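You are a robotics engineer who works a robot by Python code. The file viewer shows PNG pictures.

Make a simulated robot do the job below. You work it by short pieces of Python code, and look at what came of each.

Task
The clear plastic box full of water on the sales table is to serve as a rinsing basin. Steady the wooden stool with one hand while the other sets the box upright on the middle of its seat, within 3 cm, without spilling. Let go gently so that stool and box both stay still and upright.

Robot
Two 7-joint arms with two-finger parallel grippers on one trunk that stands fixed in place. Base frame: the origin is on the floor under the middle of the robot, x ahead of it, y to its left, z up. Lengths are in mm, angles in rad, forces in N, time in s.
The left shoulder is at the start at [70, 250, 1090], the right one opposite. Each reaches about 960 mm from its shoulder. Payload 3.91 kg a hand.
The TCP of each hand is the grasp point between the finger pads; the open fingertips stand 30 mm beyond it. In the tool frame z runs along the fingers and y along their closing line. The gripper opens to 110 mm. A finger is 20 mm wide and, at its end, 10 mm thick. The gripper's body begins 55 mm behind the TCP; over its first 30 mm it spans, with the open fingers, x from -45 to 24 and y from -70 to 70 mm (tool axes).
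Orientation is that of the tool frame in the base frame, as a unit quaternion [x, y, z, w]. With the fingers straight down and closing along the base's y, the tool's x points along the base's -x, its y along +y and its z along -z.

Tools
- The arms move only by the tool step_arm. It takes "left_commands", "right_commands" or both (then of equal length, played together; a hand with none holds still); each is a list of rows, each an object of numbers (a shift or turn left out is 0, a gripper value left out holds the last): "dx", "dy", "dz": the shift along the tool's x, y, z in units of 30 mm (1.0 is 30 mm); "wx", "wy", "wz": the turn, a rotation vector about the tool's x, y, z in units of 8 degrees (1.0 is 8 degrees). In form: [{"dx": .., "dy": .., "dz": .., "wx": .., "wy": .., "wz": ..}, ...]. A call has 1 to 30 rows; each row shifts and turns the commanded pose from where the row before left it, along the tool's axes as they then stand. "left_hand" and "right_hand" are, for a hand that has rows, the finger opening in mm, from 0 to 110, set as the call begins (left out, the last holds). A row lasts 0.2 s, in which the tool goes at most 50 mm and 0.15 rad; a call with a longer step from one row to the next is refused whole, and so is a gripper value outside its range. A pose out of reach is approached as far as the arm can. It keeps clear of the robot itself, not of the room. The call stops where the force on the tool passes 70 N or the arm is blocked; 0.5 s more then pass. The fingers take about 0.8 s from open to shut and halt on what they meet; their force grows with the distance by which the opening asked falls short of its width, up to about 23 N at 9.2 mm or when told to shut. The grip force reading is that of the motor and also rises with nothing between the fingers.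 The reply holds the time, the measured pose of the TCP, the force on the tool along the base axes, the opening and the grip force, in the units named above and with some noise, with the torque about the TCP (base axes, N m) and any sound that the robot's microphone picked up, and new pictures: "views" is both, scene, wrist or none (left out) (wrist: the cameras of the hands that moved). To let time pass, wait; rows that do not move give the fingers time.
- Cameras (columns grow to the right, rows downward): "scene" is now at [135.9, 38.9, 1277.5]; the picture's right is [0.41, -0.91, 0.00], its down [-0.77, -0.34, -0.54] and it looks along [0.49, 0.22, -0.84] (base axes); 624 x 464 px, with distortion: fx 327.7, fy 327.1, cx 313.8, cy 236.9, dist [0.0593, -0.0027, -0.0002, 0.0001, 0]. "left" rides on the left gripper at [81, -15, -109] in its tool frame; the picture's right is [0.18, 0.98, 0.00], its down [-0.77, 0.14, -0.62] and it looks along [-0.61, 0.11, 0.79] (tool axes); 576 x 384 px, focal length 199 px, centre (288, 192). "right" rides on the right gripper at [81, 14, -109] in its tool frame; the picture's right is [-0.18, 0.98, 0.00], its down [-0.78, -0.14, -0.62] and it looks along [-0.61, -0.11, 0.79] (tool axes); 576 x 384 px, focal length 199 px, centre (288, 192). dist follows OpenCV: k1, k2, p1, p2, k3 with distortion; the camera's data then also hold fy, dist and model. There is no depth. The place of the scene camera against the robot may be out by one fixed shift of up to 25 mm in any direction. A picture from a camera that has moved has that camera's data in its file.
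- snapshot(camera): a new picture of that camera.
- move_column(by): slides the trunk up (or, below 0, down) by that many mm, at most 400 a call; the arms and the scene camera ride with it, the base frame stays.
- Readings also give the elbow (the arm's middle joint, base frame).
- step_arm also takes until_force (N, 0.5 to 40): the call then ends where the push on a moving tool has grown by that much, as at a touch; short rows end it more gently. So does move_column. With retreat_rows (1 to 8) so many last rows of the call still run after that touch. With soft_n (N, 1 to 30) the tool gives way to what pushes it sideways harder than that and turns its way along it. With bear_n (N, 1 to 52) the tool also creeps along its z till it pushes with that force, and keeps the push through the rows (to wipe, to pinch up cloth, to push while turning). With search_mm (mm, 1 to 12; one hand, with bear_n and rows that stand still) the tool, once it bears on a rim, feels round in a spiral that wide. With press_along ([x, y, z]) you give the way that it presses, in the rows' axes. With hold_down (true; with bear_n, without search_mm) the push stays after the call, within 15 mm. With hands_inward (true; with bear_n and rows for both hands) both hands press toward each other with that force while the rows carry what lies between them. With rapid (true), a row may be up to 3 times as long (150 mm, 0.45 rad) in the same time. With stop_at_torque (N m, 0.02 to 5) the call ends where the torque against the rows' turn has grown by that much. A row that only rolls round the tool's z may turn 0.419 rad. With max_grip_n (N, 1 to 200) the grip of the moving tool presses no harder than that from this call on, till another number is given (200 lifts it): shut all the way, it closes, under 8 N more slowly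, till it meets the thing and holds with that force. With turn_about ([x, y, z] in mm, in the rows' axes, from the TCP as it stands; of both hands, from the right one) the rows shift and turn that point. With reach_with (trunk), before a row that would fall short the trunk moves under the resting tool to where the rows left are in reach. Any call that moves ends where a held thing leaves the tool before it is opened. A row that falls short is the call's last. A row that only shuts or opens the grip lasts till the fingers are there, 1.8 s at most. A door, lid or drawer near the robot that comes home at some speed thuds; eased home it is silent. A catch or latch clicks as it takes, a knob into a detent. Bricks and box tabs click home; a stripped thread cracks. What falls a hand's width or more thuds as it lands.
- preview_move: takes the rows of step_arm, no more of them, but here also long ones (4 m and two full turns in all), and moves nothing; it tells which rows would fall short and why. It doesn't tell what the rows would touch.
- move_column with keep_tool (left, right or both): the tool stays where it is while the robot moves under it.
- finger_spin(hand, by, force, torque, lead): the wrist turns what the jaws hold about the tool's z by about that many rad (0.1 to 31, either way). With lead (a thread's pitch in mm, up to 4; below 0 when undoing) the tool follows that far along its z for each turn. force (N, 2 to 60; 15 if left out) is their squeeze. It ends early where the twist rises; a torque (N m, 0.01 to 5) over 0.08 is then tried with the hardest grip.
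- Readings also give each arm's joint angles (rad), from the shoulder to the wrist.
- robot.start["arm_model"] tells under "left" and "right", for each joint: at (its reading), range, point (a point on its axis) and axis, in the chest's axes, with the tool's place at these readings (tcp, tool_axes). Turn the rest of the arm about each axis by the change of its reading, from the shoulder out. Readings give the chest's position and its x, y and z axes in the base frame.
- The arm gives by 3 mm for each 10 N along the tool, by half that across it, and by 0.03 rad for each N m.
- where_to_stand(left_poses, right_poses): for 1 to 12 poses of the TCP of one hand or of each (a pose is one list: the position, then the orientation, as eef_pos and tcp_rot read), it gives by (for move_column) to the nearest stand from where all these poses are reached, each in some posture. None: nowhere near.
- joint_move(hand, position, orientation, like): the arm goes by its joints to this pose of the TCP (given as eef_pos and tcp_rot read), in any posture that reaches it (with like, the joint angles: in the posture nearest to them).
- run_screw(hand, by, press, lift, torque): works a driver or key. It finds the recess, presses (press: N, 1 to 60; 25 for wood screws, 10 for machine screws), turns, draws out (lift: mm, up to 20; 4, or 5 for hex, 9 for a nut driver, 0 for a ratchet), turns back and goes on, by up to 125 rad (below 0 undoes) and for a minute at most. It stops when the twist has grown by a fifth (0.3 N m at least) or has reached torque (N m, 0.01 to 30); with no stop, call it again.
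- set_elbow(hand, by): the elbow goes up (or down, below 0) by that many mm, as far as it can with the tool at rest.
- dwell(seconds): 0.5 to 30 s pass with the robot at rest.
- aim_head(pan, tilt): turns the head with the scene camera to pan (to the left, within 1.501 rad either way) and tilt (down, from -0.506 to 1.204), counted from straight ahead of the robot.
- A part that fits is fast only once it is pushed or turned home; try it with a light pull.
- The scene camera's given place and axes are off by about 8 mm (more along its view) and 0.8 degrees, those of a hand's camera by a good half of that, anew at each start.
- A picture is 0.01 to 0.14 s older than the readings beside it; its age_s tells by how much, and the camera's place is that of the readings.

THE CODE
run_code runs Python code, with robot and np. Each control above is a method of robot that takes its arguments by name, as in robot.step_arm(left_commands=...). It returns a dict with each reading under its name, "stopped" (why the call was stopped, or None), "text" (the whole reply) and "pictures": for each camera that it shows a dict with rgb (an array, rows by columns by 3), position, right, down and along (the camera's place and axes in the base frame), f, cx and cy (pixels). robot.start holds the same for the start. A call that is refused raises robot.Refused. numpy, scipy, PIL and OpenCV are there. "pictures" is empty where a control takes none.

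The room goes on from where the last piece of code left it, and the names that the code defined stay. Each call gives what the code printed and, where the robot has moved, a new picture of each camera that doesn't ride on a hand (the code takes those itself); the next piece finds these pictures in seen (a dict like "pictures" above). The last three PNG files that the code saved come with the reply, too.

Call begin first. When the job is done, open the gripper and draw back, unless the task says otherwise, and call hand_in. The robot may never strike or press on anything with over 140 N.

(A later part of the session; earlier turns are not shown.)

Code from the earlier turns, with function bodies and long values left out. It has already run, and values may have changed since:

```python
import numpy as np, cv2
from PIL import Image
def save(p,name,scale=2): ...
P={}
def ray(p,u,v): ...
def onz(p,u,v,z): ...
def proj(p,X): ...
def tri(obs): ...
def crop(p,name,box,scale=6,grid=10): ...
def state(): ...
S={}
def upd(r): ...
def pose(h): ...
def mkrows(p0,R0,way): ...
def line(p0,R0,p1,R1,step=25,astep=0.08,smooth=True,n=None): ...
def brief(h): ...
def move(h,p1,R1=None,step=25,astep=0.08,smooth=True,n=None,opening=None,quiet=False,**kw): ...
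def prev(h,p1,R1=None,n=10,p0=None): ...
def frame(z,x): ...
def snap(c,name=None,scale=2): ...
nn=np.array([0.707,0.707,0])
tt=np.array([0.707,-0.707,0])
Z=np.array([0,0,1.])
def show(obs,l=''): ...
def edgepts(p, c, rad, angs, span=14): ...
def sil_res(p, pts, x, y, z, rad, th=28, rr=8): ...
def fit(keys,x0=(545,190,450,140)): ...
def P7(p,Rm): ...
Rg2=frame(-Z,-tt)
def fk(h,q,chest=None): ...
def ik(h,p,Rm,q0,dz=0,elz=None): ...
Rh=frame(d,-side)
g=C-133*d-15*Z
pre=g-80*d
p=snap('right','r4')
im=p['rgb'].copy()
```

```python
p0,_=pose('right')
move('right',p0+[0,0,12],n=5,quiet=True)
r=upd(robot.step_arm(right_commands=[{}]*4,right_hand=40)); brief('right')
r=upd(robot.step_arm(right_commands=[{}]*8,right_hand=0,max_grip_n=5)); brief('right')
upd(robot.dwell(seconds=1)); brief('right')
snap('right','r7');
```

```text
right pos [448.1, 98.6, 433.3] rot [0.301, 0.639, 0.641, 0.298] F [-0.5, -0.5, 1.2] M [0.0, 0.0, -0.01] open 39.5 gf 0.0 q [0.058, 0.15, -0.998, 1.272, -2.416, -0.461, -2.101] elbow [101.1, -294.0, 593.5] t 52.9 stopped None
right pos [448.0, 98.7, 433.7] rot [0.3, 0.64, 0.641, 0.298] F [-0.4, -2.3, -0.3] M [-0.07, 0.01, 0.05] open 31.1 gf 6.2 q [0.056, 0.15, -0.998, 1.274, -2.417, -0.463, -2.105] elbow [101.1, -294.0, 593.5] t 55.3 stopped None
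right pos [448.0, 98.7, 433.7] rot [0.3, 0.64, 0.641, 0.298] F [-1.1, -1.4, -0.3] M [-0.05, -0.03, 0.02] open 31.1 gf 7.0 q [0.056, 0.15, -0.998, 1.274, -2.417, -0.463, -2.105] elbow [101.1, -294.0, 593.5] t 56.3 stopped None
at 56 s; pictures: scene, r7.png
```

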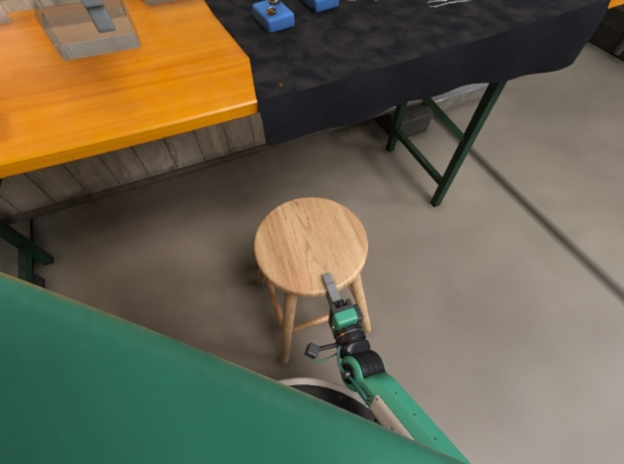

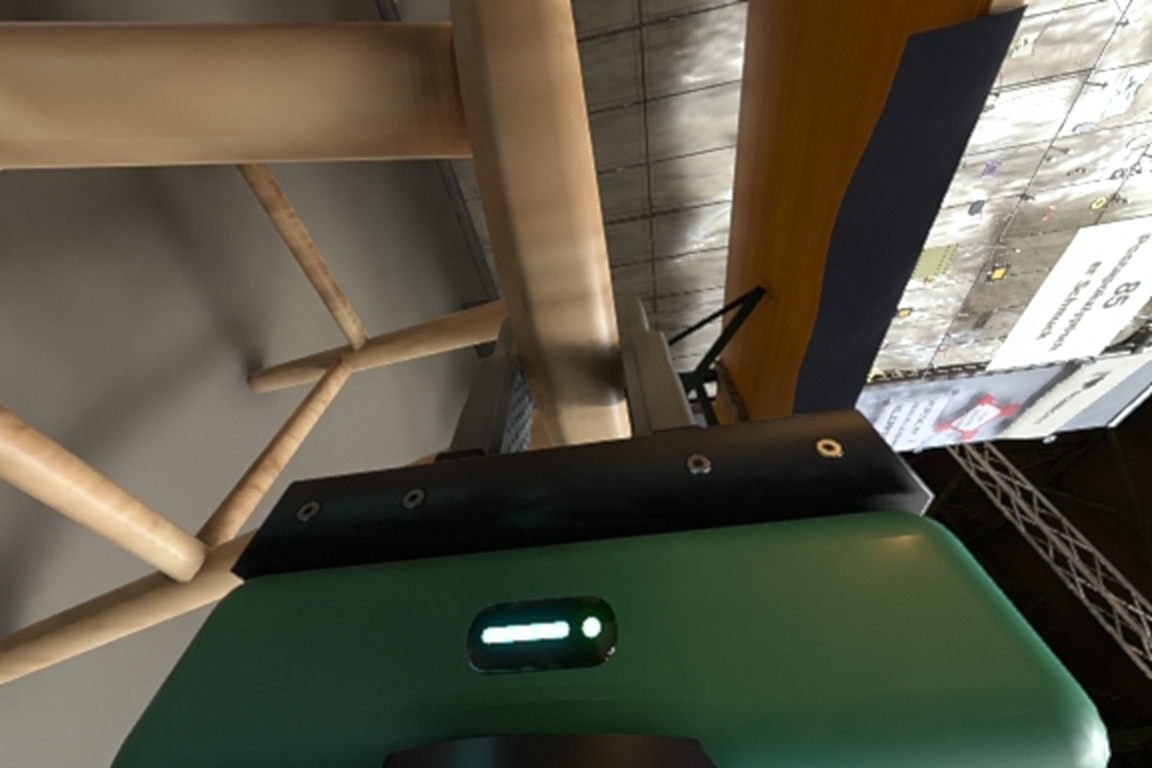

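```python
r=upd(robot.step_arm(right_commands=[{}]*6,right_hand=0,max_grip_n=20)); brief('right')
r=upd(robot.aim_head(pan=0.75,tilt=0.75))
move('left',[664,699,905],Rg2,step=20); brief('right')
snap('left','l3'); snap('scene','s5');
```

```text
right pos [448.0, 98.8, 433.7] rot [0.3, 0.64, 0.641, 0.299] F [-1.9, -1.9, 0.1] M [0.2, -0.27, -0.08] open 31.1 gf 18.1 q [0.056, 0.15, -0.997, 1.274, -2.417, -0.461, -2.107] elbow [101.1, -294.0, 593.5] t 57.6 stopped None
left pos [662.6, 699.4, 904.8] rot [0.381, 0.924, -0.001, 0.0] F [0.0, -0.4, 0.0] M [0.02, 0.0, 0.03] open 110.0 gf 0.0 q [1.812, 0.923, -1.744, 0.595, 1.635, -1.7, -1.117] elbow [319.6, 556.4, 1048.7] t 63.5 stopped None
right pos [448.0, 98.9, 433.7] rot [0.3, 0.64, 0.641, 0.299] F [-0.8, -0.1, 1.4] M [-0.28, 0.32, 0.09] open 31.1 gf 18.0 q [0.056, 0.15, -0.998, 1.272, -2.417, -0.463, -2.107] elbow [103.5, -291.0, 593.3] t 63.5 stopped None
at 64 s; pictures: scene, l3.png, s5.png
```

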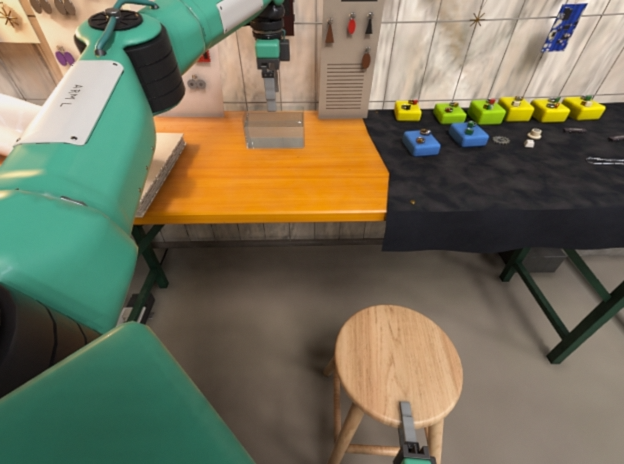

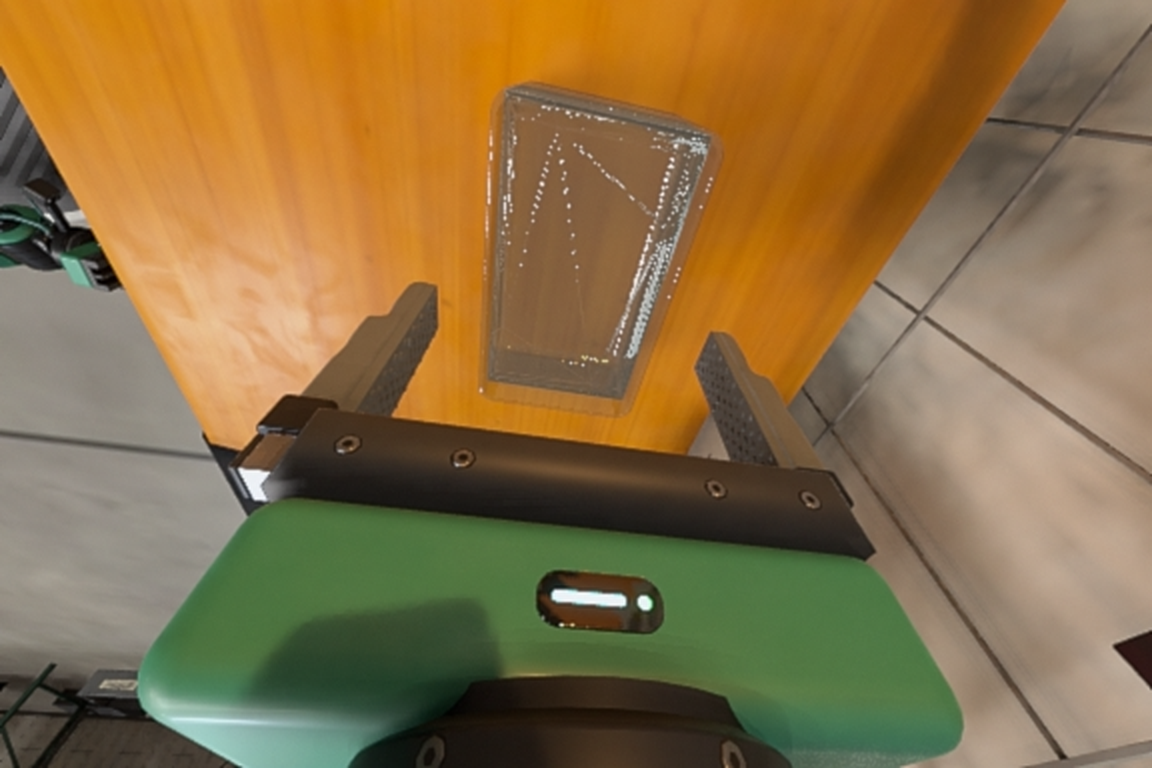

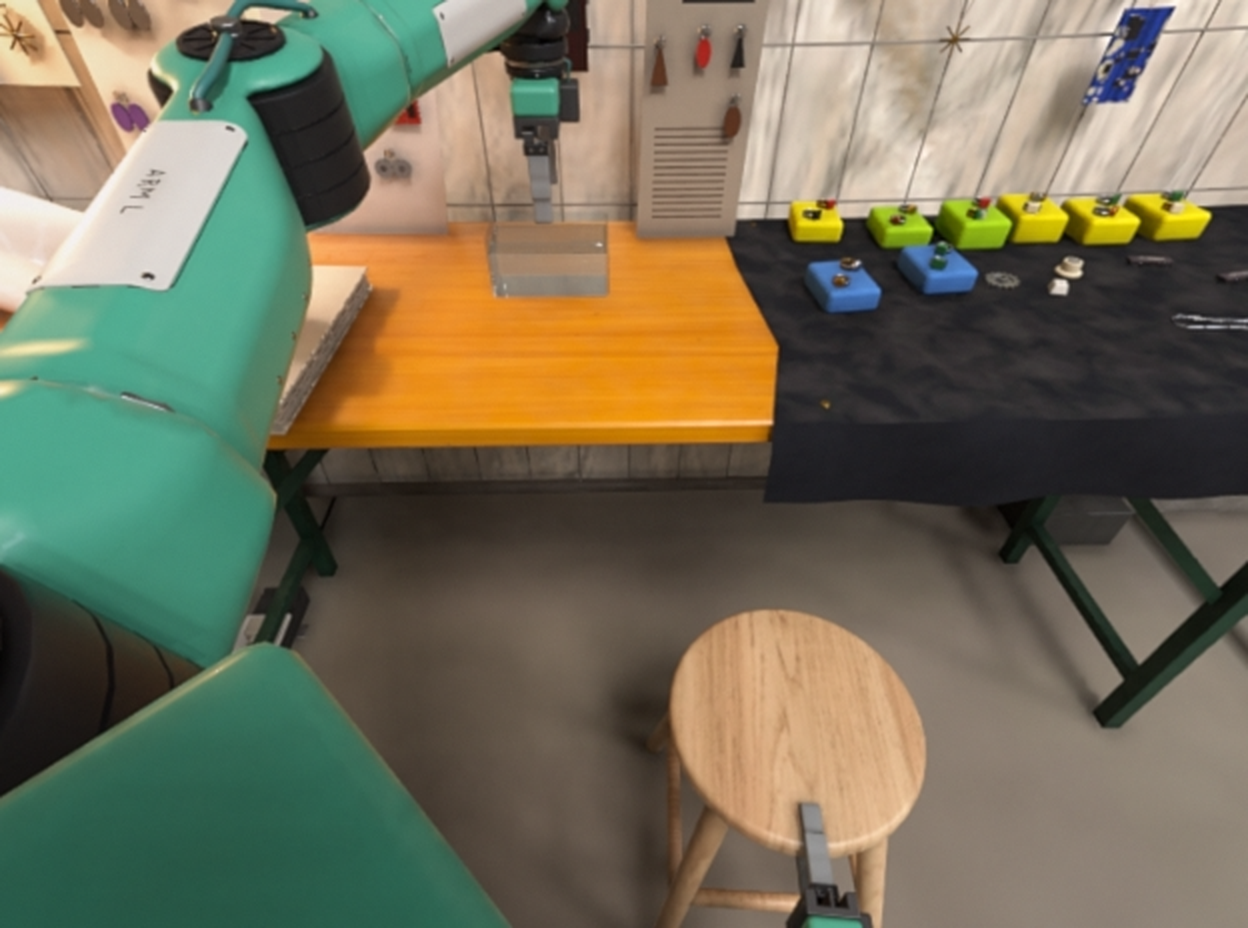

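```python
crop(P['l3'],'a.png',(195,30,385,225),6)
p=P['l3']; pl,Rl=pose('left')
for nm,(y,x) in dict(a=(-55,10),b=(-55,-10),c=(55,10),d=(55,-10)).items():
    print(nm,proj(p,pl+Rl.apply([x,y,30])).round(1))
im=p['rgb'].copy(); im=cv2.resize(im,None,fx=3,fy=3,interpolation=cv2.INTER_CUBIC)
def poly(im,p,pts,col,s=3):
    q=(proj(p,np.array(pts))+0.5)*s-0.5
    cv2.polylines(im,[np.round(q).astype(np.int32)],True,col,1)
bc=965.5*nn-25*tt
poly(im,p,[bc+a*43.5*nn+b*74*tt+841*Z for a,b in((1,1),(1,-1),(-1,-1),(-1,1))],(255,0,0))
poly(im,p,[bc+a*40.5*nn+b*71*tt+827*Z for a,b in((1,1),(1,-1),(-1,-1),(-1,1))],(0,0,255))
Image.fromarray(im[60:700,550:1200]).resize((1300,1280)).save('b.png')
```

```text
a [[218.2 139.8]]
b [[219.1 163.1]]
c [[358.5 163. ]]
d [[349.4 183. ]]
at 64 s; pictures: a.png, b.png
```

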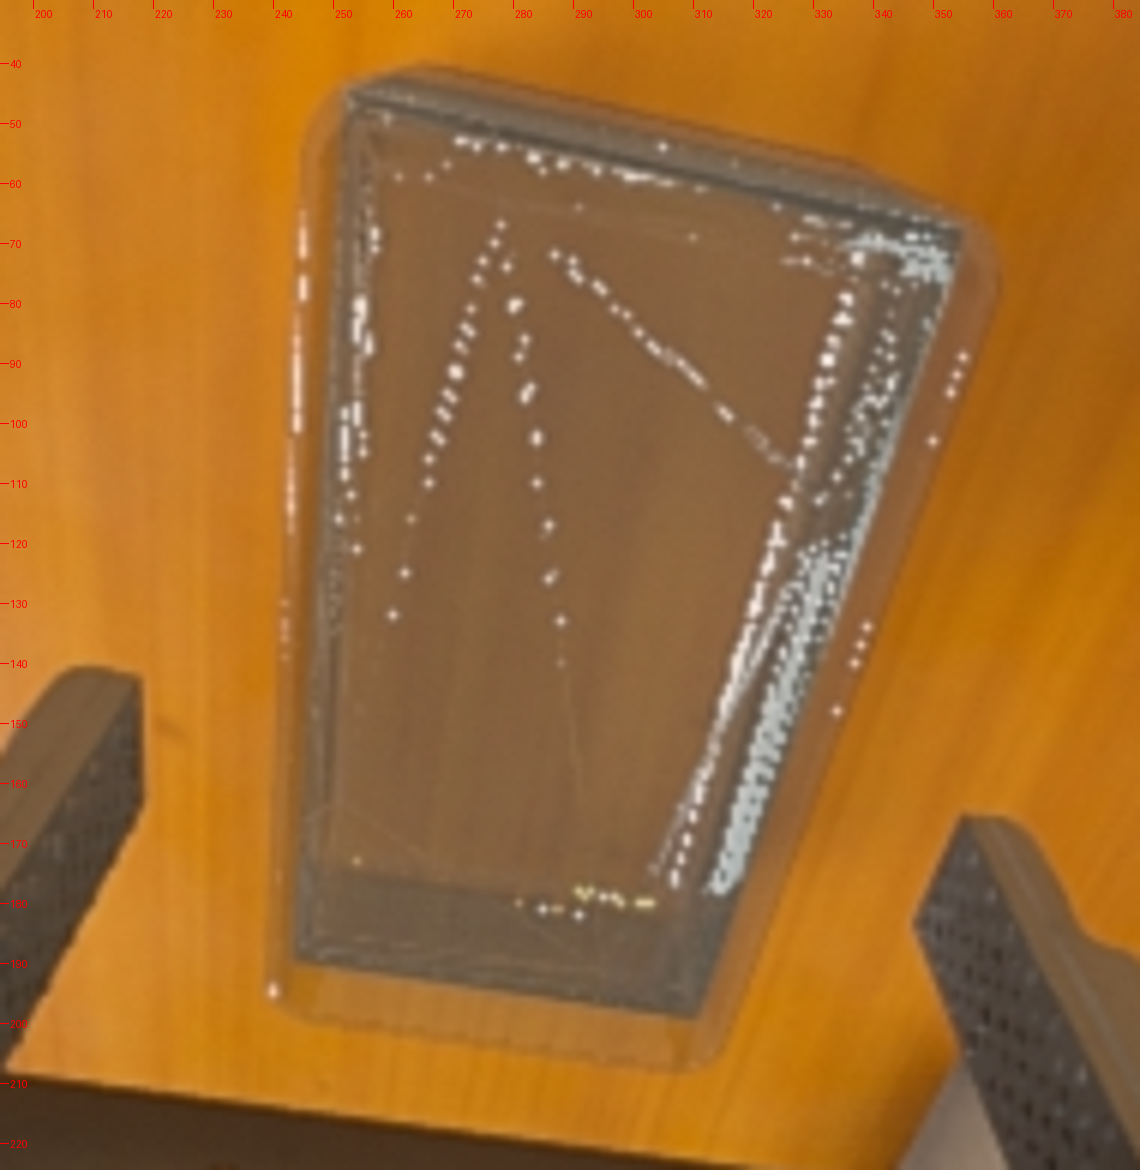

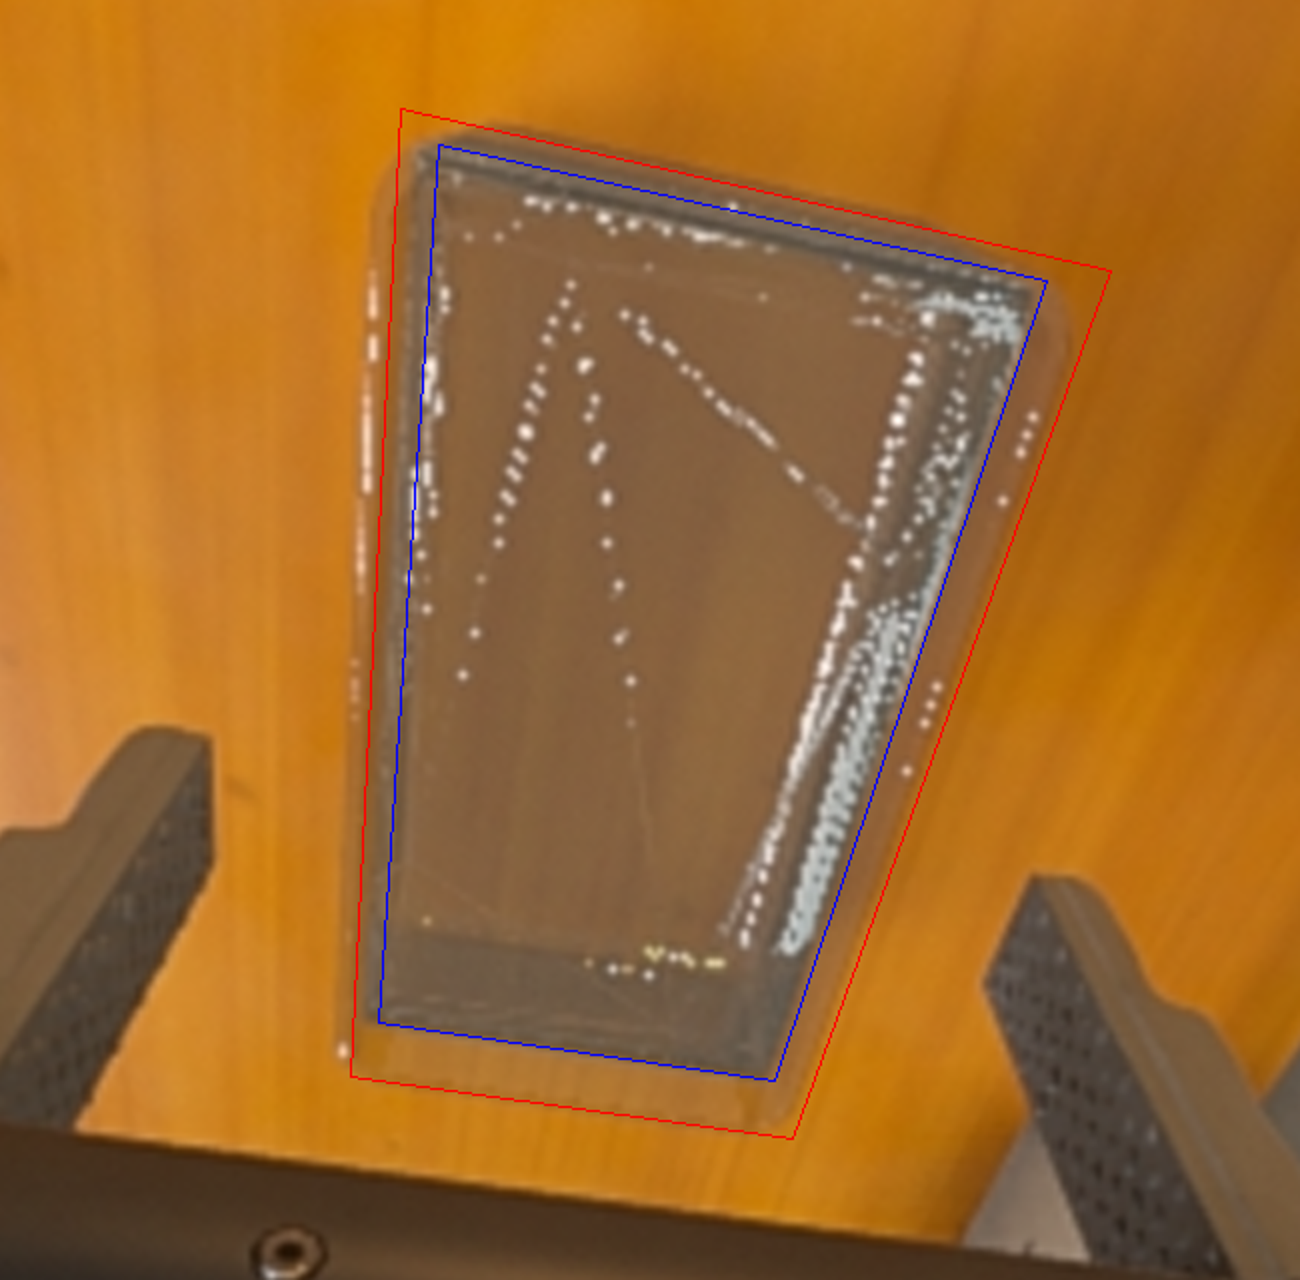

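```python
bc=964.5*nn/ (nn@nn)-24.8*tt/(tt@tt); print(bc)
move('left',bc+880*Z,Rg2,step=10,quiet=True)
move('left',bc+818*Z,Rg2,step=8,until_force=4)
upd(robot.dwell(seconds=1)); brief('left'); brief('right')
snap('left','l4'); p=snap('scene'); crop(p,'a.png',(215,60,335,170),8)
```

```text
[664.56859972 699.64639321   0.        ]
left pos [664.3, 700.5, 818.7] rot [0.384, 0.923, 0.0, 0.001] F [0.3, -0.1, 0.5] M [-0.02, 0.0, 0.07] open 110.0 gf 0.0 q [1.677, 0.962, -1.751, 0.658, 1.681, -1.557, -1.098] elbow [315.2, 563.6, 1010.0] t 68.2 stopped None
left pos [664.1, 700.2, 819.0] rot [0.384, 0.923, 0.0, 0.0] F [0.3, 0.6, 0.3] M [-0.04, 0.01, 0.01] open 110.0 gf 0.0 q [1.677, 0.963, -1.751, 0.661, 1.679, -1.557, -1.096] elbow [315.2, 563.6, 1010.0] t 69.2 stopped None
right pos [448.2, 99.0, 433.7] rot [0.3, 0.64, 0.641, 0.299] F [-1.1, -1.1, 1.5] M [0.14, -0.14, -0.08] open 31.1 gf 18.6 q [0.056, 0.15, -0.998, 1.272, -2.417, -0.463, -2.107] elbow [103.5, -291.0, 593.3] t 69.2 stopped None
at 69 s; pictures: scene, l4.png, a.png
```

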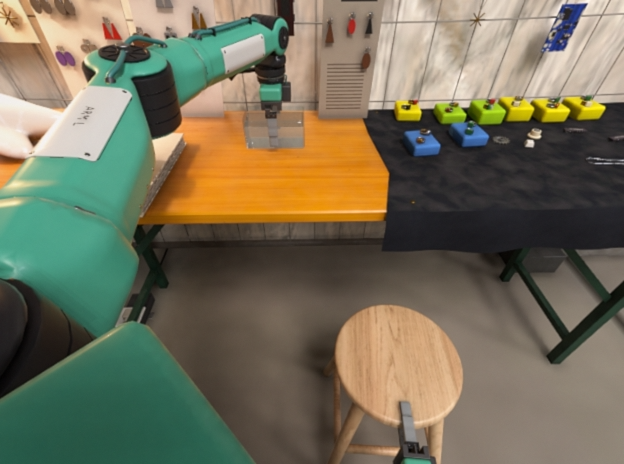

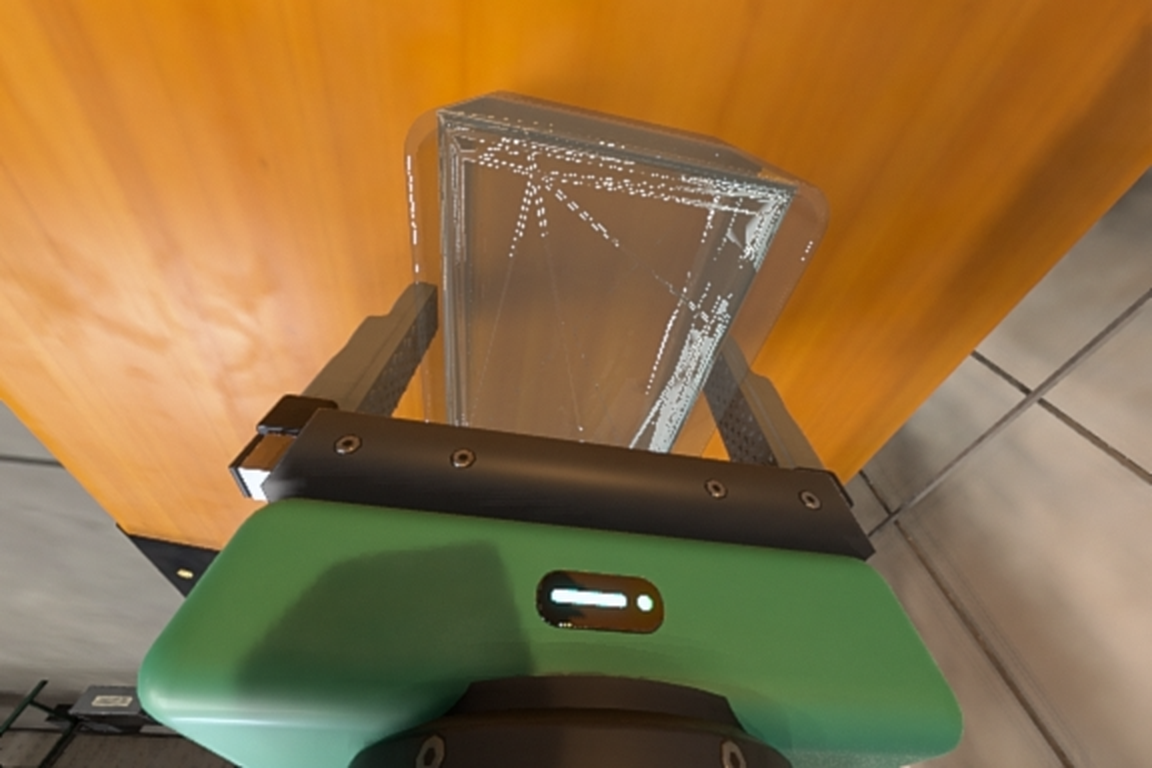

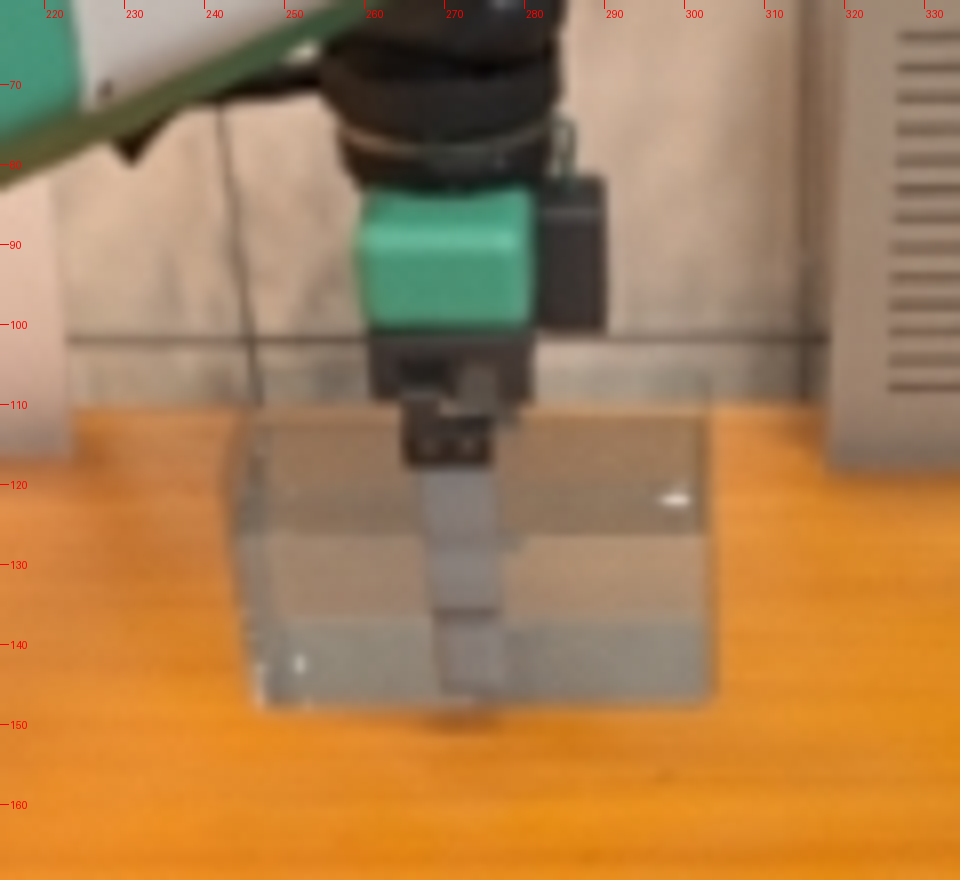

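```python
show([(P['l3'],252.5,44.5),(P['l4'],219.5,55)],'water L near')
show([(P['l3'],355,67.5),(P['l4'],398,95)],'water L far')
for uv in [(252.5,44.5),(355,67.5),(243.5,189),(310.5,199)]:
    X=onz(P['l3'],*uv,827); print(round(X@nn,1),round(X@tt,1))
pl,Rl=pose('left'); print('tcp',pl@nn,pl@tt)
move('left',pl+1.2*tt,Rg2,n=2)
r=upd(robot.step_arm(left_commands=[{}]*4,left_hand=96)); brief('left')
r=upd(robot.step_arm(left_commands=[{}]*8,left_hand=0,max_grip_n=5)); brief('left')
upd(robot.dwell(seconds=1)); brief('left')
snap('left','l5');
```

```text
water L near [584.1 717.  810.8] n 919.8 t -94.0 [array([0. , 0.1]), array([-0.1, -0.2])]
water L far [641.1 776.  834.9] n 1001.8 t -95.4 [array([ 0. , -0.1]), array([-0.1,  0.2])]
922.1 -94.9
1004.2 -94.9
921.6 45.1
1003.5 45.6
tcp 964.5600999999999 -25.52270000000004
left pos [663.9, 699.9, 818.4] rot [0.38, 0.925, 0.0, 0.0] F [0.1, 0.3, -0.5] M [0.01, 0.0, -0.02] open 110.0 gf 0.0 q [1.677, 0.962, -1.749, 0.661, 1.679, -1.559, -1.086] elbow [315.2, 563.6, 1010.0] t 69.9 stopped None
left pos [666.0, 699.8, 818.7] rot [0.38, 0.925, 0.0, 0.0] F [-0.8, -0.4, 0.1] M [-0.04, 0.01, -0.01] open 95.8 gf 0.0 q [1.676, 0.958, -1.749, 0.653, 1.681, -1.56, -1.091] elbow [314.3, 566.1, 1012.3] t 71.0 stopped None
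left pos [665.9, 699.6, 819.0] rot [0.38, 0.925, 0.001, 0.001] F [-2.3, 1.4, 0.5] M [-0.03, 0.03, 0.02] open 90.2 gf 6.1 q [1.677, 0.96, -1.749, 0.658, 1.677, -1.559, -1.087] elbow [314.3, 566.1, 1012.3] t 73.4 stopped None
left pos [666.0, 699.6, 819.0] rot [0.38, 0.925, 0.001, 0.001] F [-2.1, 0.3, -0.5] M [0.09, -0.04, 0.01] open 90.2 gf 6.5 q [1.677, 0.96, -1.749, 0.658, 1.677, -1.559, -1.087] elbow [314.3, 566.1, 1012.3] t 74.4 stopped None
at 74 s; pictures: scene, l5.png
```

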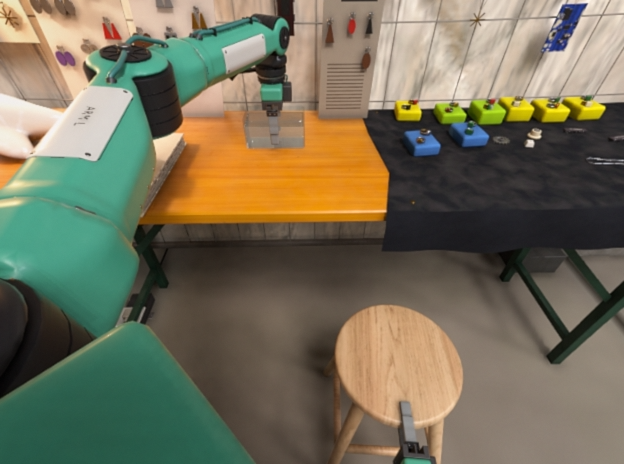

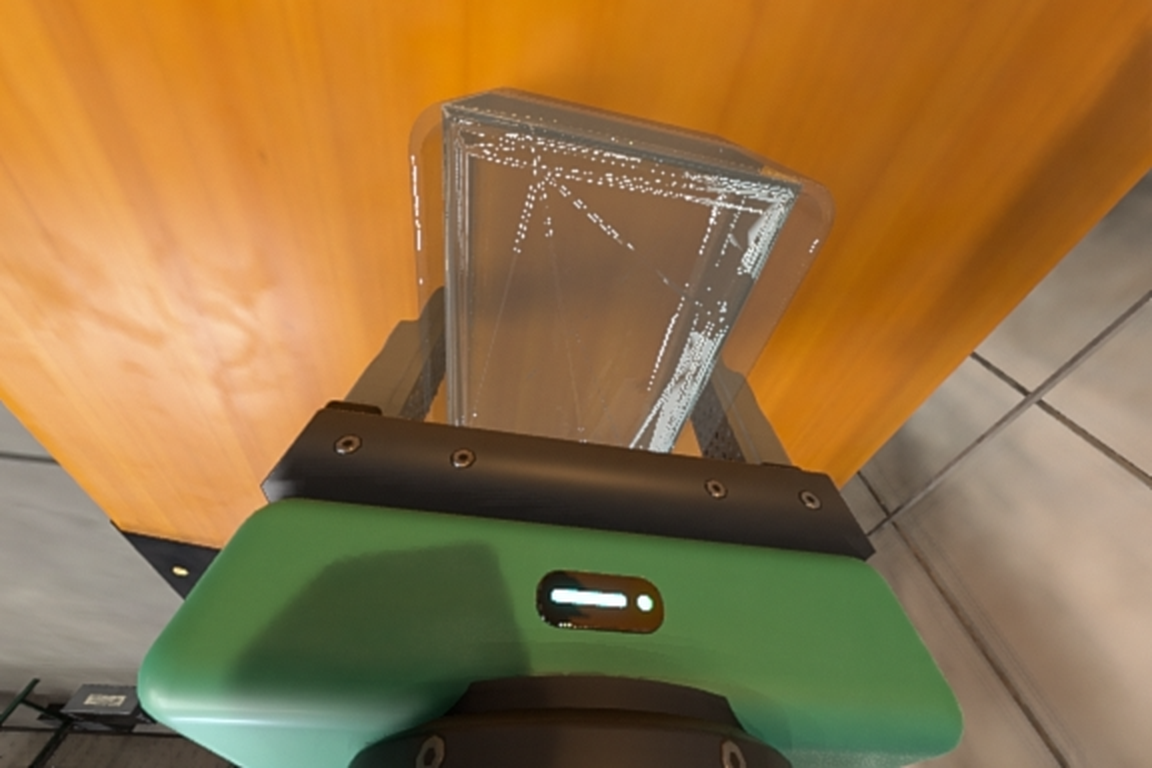

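```python
r=upd(robot.step_arm(left_commands=[{}]*6,left_hand=0,max_grip_n=22)); brief('left')
snap('left','l6')
pl,Rl=pose('left'); Z_GRIP=pl[2]
move('left',pl+15*Z,Rl,n=12)
upd(robot.dwell(seconds=1.5)); brief('left'); brief('right')
snap('left','l7'); p=snap('scene'); crop(p,'a.png',(215,60,335,170),8)
```

```text
left pos [664.5, 700.1, 818.2] rot [0.38, 0.925, 0.001, 0.001] F [-0.9, -0.5, -1.0] M [0.17, -0.07, -0.04] open 90.1 gf 22.7 q [1.677, 0.962, -1.749, 0.661, 1.677, -1.559, -1.086] elbow [313.7, 563.5, 1014.0] t 75.7 stopped None
left pos [664.8, 699.4, 833.9] rot [0.38, 0.925, 0.0, 0.001] F [1.0, -0.7, 0.2] M [-0.01, -0.02, -0.03] open 90.7 gf 0.1 q [1.698, 0.955, -1.74, 0.648, 1.667, -1.587, -1.093] elbow [318.4, 563.8, 1015.5] t 78.3 stopped None
left pos [664.7, 699.0, 833.8] rot [0.38, 0.925, 0.0, 0.0] F [-1.0, 0.4, -0.2] M [-0.07, -0.19, -0.03] open 89.7 gf 22.6 q [1.698, 0.955, -1.74, 0.648, 1.667, -1.587, -1.093] elbow [318.4, 563.8, 1015.5] t 79.8 stopped None
right pos [448.0, 101.2, 433.9] rot [0.299, 0.641, 0.64, 0.299] F [0.2, 0.1, 0.2] M [0.24, -0.26, -0.06] open 31.1 gf 18.4 q [0.058, 0.15, -0.998, 1.272, -2.417, -0.463, -2.107] elbow [103.5, -291.0, 593.3] t 79.8 stopped None
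at 80 s; pictures: scene, l6.png, l7.png, a.png
```

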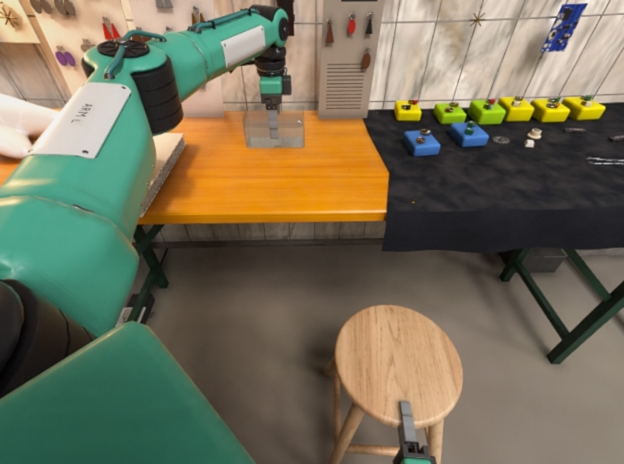

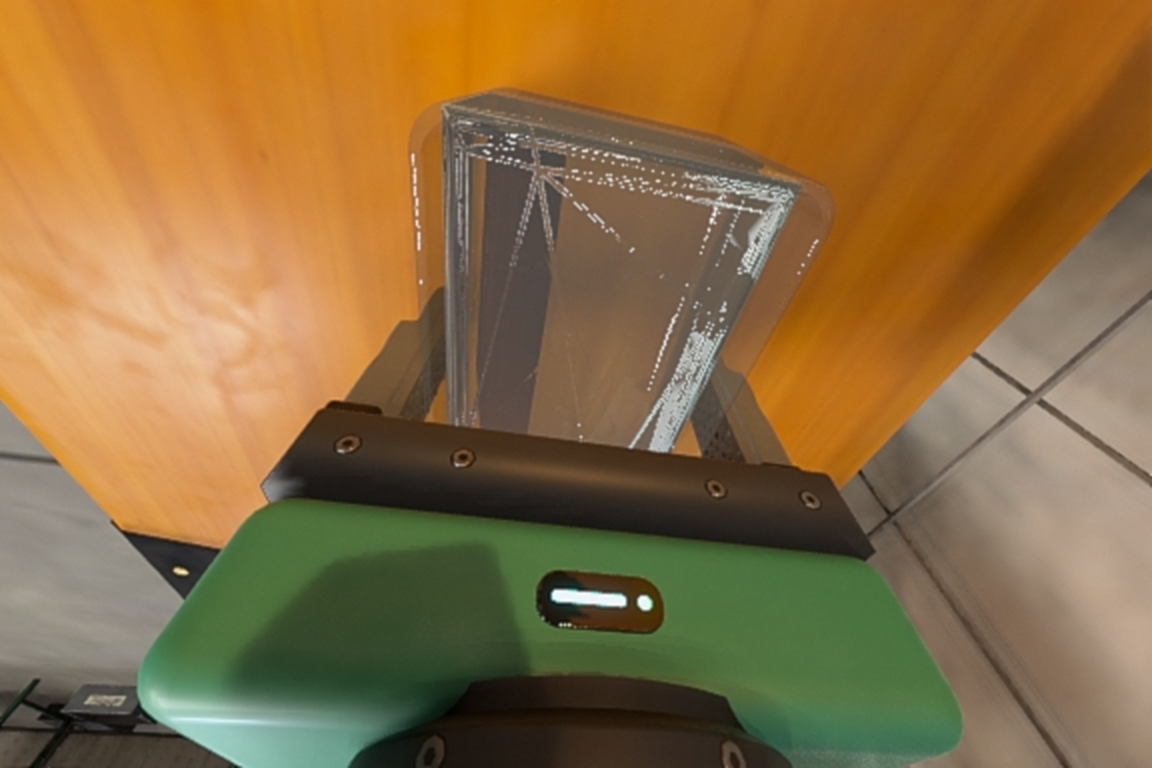

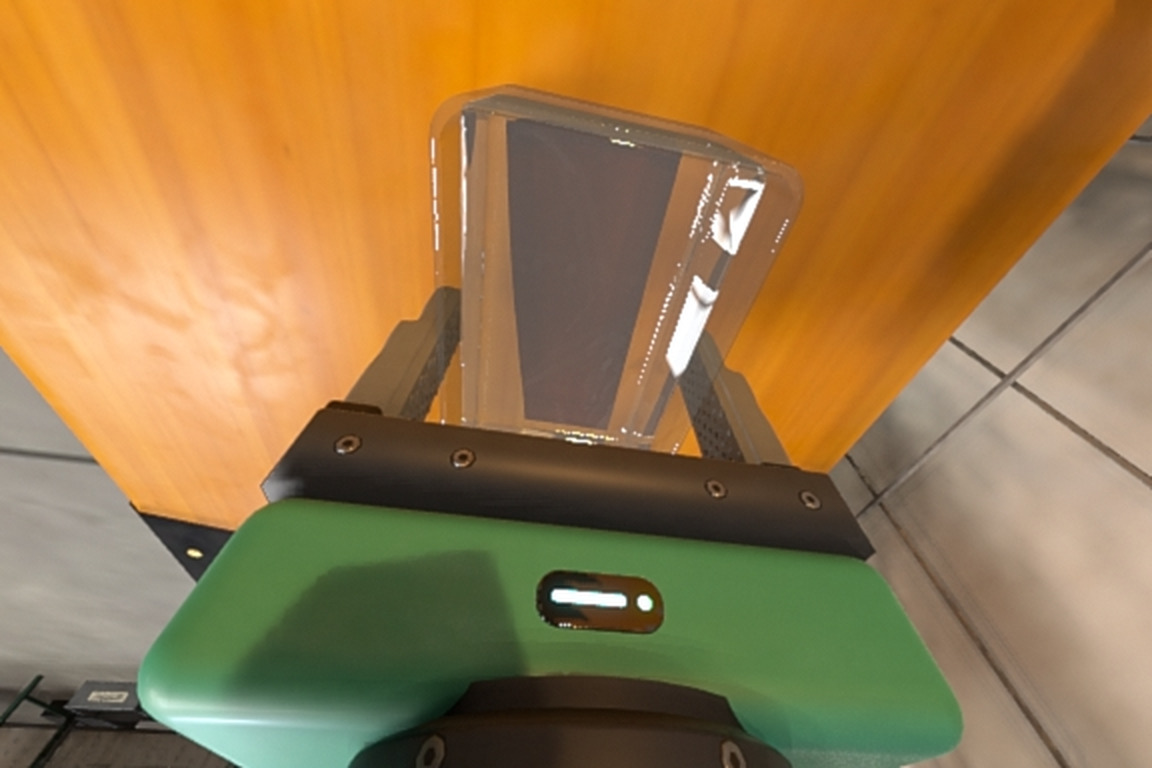

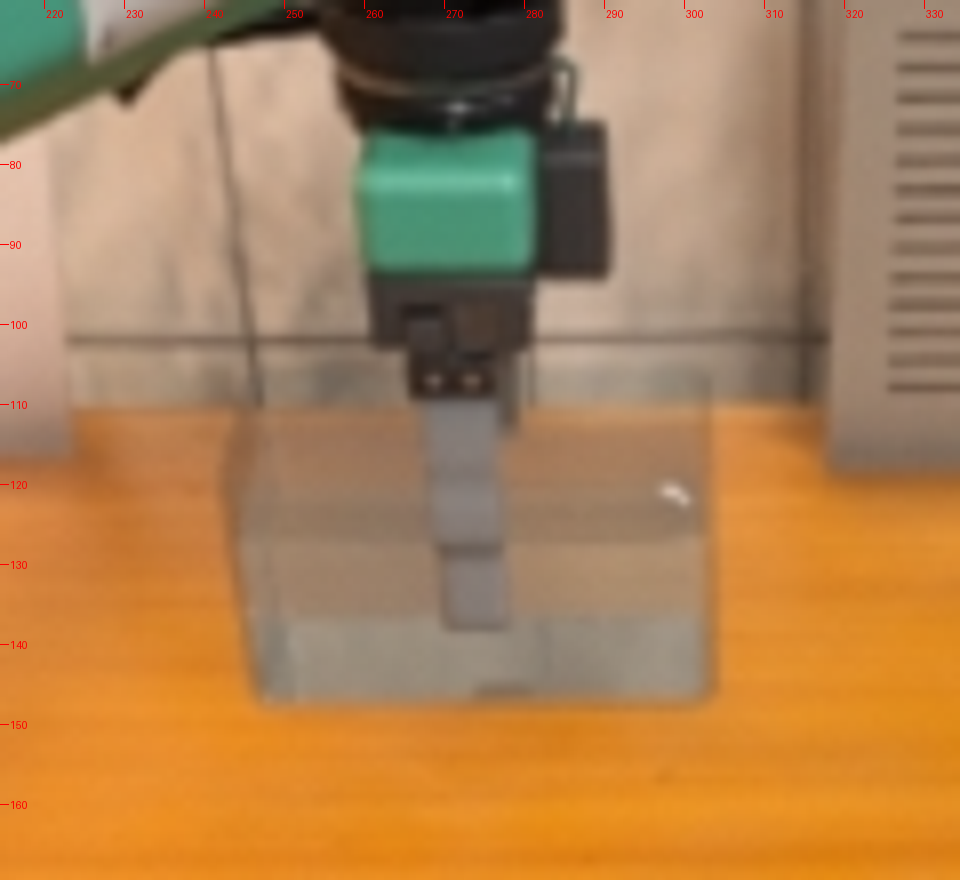

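```python
for i in range(6):
    r=upd(robot.dwell(seconds=0.5)); print(S['time'],S['left_opening'],S['left_grip_force'],S['left_wrist_force'],S['left_moment'],S['right_opening'],S['right_grip_force'],S['right_eef_pos'])
print(r['text'])
snap('left','l8'); p=snap('scene'); crop(p,'a.png',(215,60,335,170),8)
```

```text
82.8 89.7 22.7 [-2.1, -0.5, 1.8] [-0.04, -0.31, -0.13] 31.1 18.3 [448.0, 101.2, 433.9]
83.3 89.7 22.7 [1.4, -0.5, 0.0] [-0.28, -0.04, 0.07] 31.1 17.9 [448.0, 101.2, 433.9]
83.8 89.7 22.4 [1.9, -0.7, -0.6] [-0.14, 0.15, 0.09] 31.1 18.3 [448.0, 101.2, 433.9]
84.4 89.7 22.2 [0.8, 0.4, -0.1] [-0.2, 0.02, 0.15] 31.1 18.5 [448.0, 101.2, 433.9]
84.9 89.7 22.6 [-0.1, -0.1, 0.6] [-0.05, -0.09, 0.02] 31.1 18.1 [448.0, 101.2, 433.9]
85.4 89.7 23.0 [-0.5, 1.1, 0.3] [-0.16, -0.05, -0.09] 31.1 18.5 [448.0, 101.2, 433.9]
time: 85.4
left_eef_pos: [664.7, 699.1, 833.7]
left_tcp_rot: [0.38, 0.925, 0.0, 0.001]
left_wrist_force: [-0.5, 1.1, 0.3]
left_mean force: [0.23, -0.17, 0.61]
left_moment: [-0.16, -0.05, -0.09]
left_opening: 89.7
left_grip_force: 23.0
left_joint angles: [1.698, 0.956, -1.74, 0.649, 1.667, -1.587, -1.093]
left_elbow: [314.0, 563.9, 1017.4]
right_eef_pos: [448.0, 101.2, 433.9]
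right_tcp_rot: [0.299, 0.641, 0.64, 0.299]
right_wrist_force: [0.8, 2.7, 0.8]
right_mean force: [-0.12, 0.81, 0.21]
right_moment: [-0.02, 0.04, 0.07]
right_opening: 31.1
right_grip_force: 18.5
right_joint angles: [0.056, 0.15, -0.998, 1.272, -2.417, -0.463, -2.108]
right_elbow: [99.1, -294.6, 593.1]
trunk travel left (down, up): [-425.0, 515.0]
chest position: [3.5, 2.2, 988.9]
chest axes: [[1.0, 0.0, -0.003], [0.0, 1.0, -0.0021], [0.003, 0.0021, 1.0]]
head pan, tilt: [0.749, 0.75]
at 85 s; pictures: scene, l8.png, a.png
```

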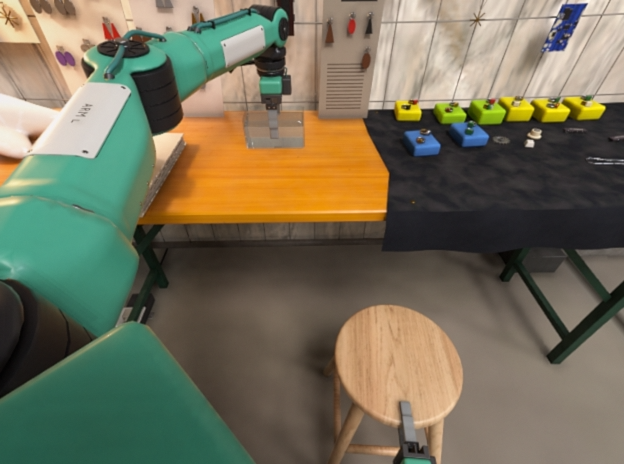

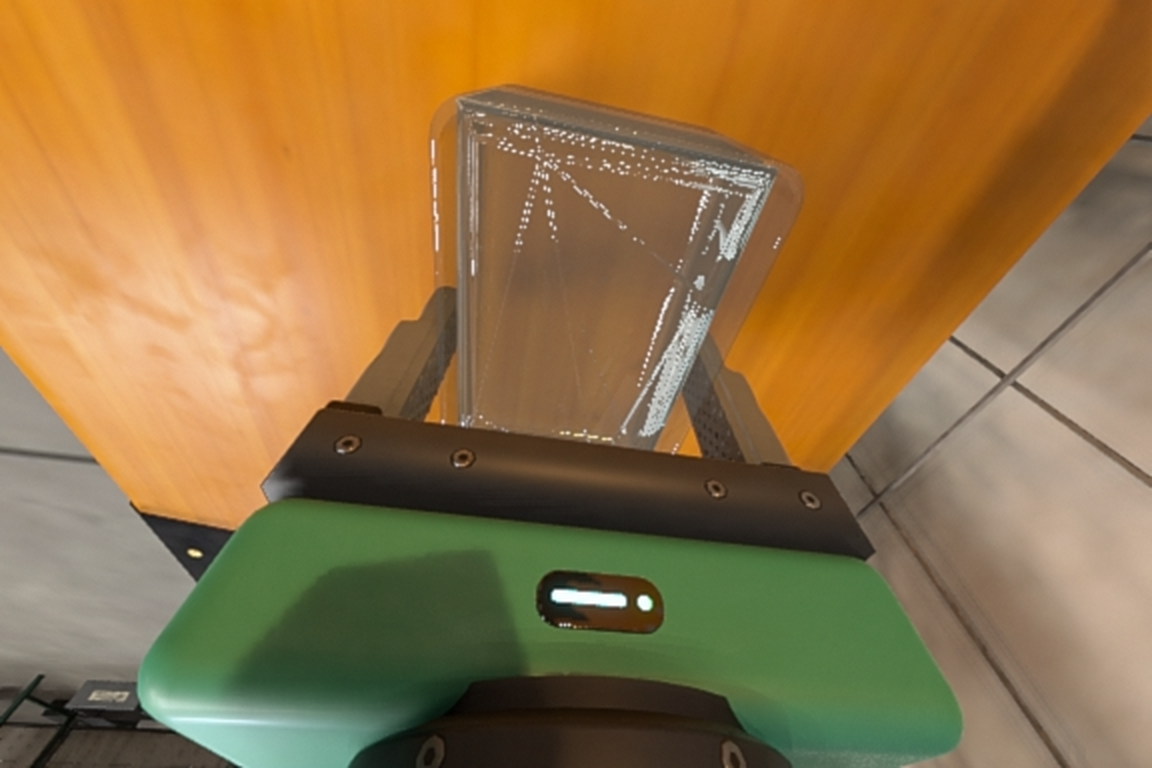

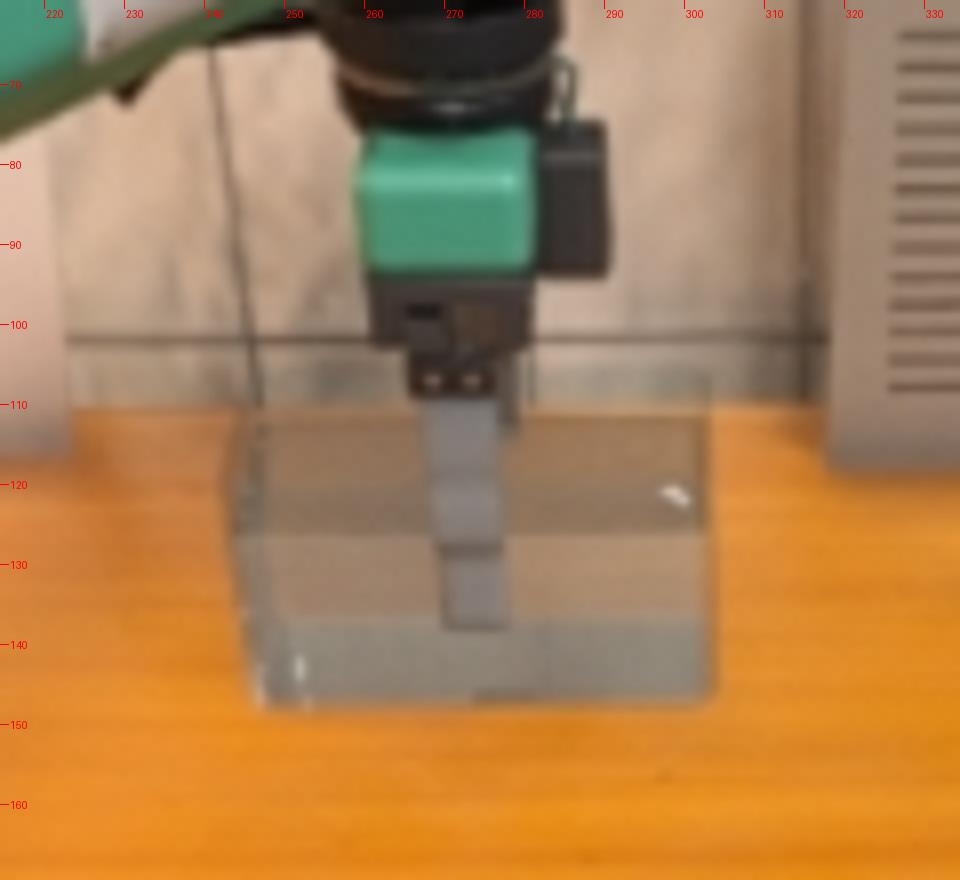

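```python
def lg(): print(S['time'],S['left_eef_pos'],'op',S['left_opening'],'gf',S['left_grip_force'],'F',S['left_wrist_force'],'mean',S.get('left_mean force'),'M',S['left_moment'],'| R',S['right_opening'],S['right_grip_force'],S.get('right_mean force'),S['stopped'])
r=upd(robot.step_arm(left_commands=[{}]*5,left_hand=97)); lg()
move('left',bc+818*Z+0.5*tt,Rg2,n=8,quiet=True); lg()
r=upd(robot.step_arm(left_commands=[{}]*8,left_hand=0,max_grip_n=5)); lg()
upd(robot.dwell(seconds=1)); lg()
r=upd(robot.step_arm(left_commands=[{}]*8,left_hand=0,max_grip_n=200)); lg()
for i in range(3):
    r=upd(robot.step_arm(left_commands=[{}]*3)); lg()
snap('left','l9')
for i in range(4):
    r=upd(robot.step_arm(left_commands=[{'dz':-0.5/30}]*2+[{}]*3)); lg()
snap('left','l10');
```

```text
86.7 [664.8, 699.1, 833.0] op 96.9 gf 0.2 F [-0.7, 0.9, 0.1] mean [-0.12, 0.4, 0.0] M [0.01, 0.0, -0.02] | R 31.1 18.0 [-0.31, 0.73, 0.37] None
88.7 [664.5, 700.1, 817.5] op 96.9 gf 0.1 F [-0.2, 0.9, 0.1] mean [-0.12, 0.4, 0.0] M [0.03, 0.01, 0.0] | R 31.1 18.4 [-0.31, 0.73, 0.37] None
91.6 [664.8, 700.6, 817.8] op 90.1 gf 3.4 F [-1.6, 1.3, -0.1] mean [0.49, -0.01, 0.02] M [0.08, -0.16, -0.04] | R 31.1 18.2 [-0.41, 0.62, 0.38] None
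92.6 [665.0, 700.3, 817.8] op 90.1 gf 3.3 F [-1.7, 0.9, -0.2] mean [-0.97, 1.42, 0.14] M [0.19, -0.16, 0.1] | R 31.1 18.1 [-0.1, 0.33, 0.45] None
94.3 [664.6, 699.6, 817.8] op 90.0 gf 22.6 F [-1.3, -0.8, 0.5] mean [-0.29, 0.35, 0.02] M [0.15, -0.01, 0.08] | R 31.1 18.2 [-0.28, 0.81, 0.25] None
95.0 [664.5, 699.7, 817.8] op 90.0 gf 23.4 F [-2.9, -1.6, 0.6] mean [-0.73, 0.01, 0.26] M [0.2, -0.09, 0.02] | R 31.1 17.5 [-0.34, 0.71, 0.41] None
95.7 [664.5, 699.7, 817.8] op 90.0 gf 22.9 F [-2.0, -1.2, -0.5] mean [-0.67, -0.13, 0.15] M [0.22, -0.09, 0.02] | R 31.1 18.7 [-0.35, 0.29, 0.25] None
96.4 [664.6, 699.7, 817.8] op 90.0 gf 22.5 F [0.3, 0.5, -0.7] mean [-0.62, -0.31, 0.32] M [-0.05, 0.06, -0.01] | R 31.1 18.4 [-0.2, 0.34, 0.11] None
97.5 [664.5, 699.6, 817.8] op 90.0 gf 22.6 F [0.2, -0.8, -2.6] mean [-0.56, 0.28, -3.22] M [-0.05, 0.18, 0.04] | R 31.1 18.7 [-0.45, 0.49, 0.46] None
98.6 [664.5, 699.6, 817.8] op 90.0 gf 22.8 F [0.7, -0.2, -5.4] mean [-0.36, 0.36, -6.04] M [-0.02, -0.13, 0.01] | R 31.1 18.5 [-0.79, 0.63, 0.38] None
99.7 [664.7, 699.5, 819.5] op 90.0 gf 23.0 F [-0.1, 1.0, -7.2] mean [0.09, 0.05, -7.11] M [0.03, 0.0, 0.04] | R 31.1 18.4 [-0.62, 0.67, 0.54] None
100.8 [663.8, 699.3, 820.6] op 90.0 gf 22.7 F [0.1, -0.3, -6.4] mean [-0.45, -0.01, -7.19] M [0.02, -0.01, 0.0] | R 31.1 18.5 [-0.69, 0.64, 0.51] None
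at 101 s; pictures: scene, l9.png, l10.png
```

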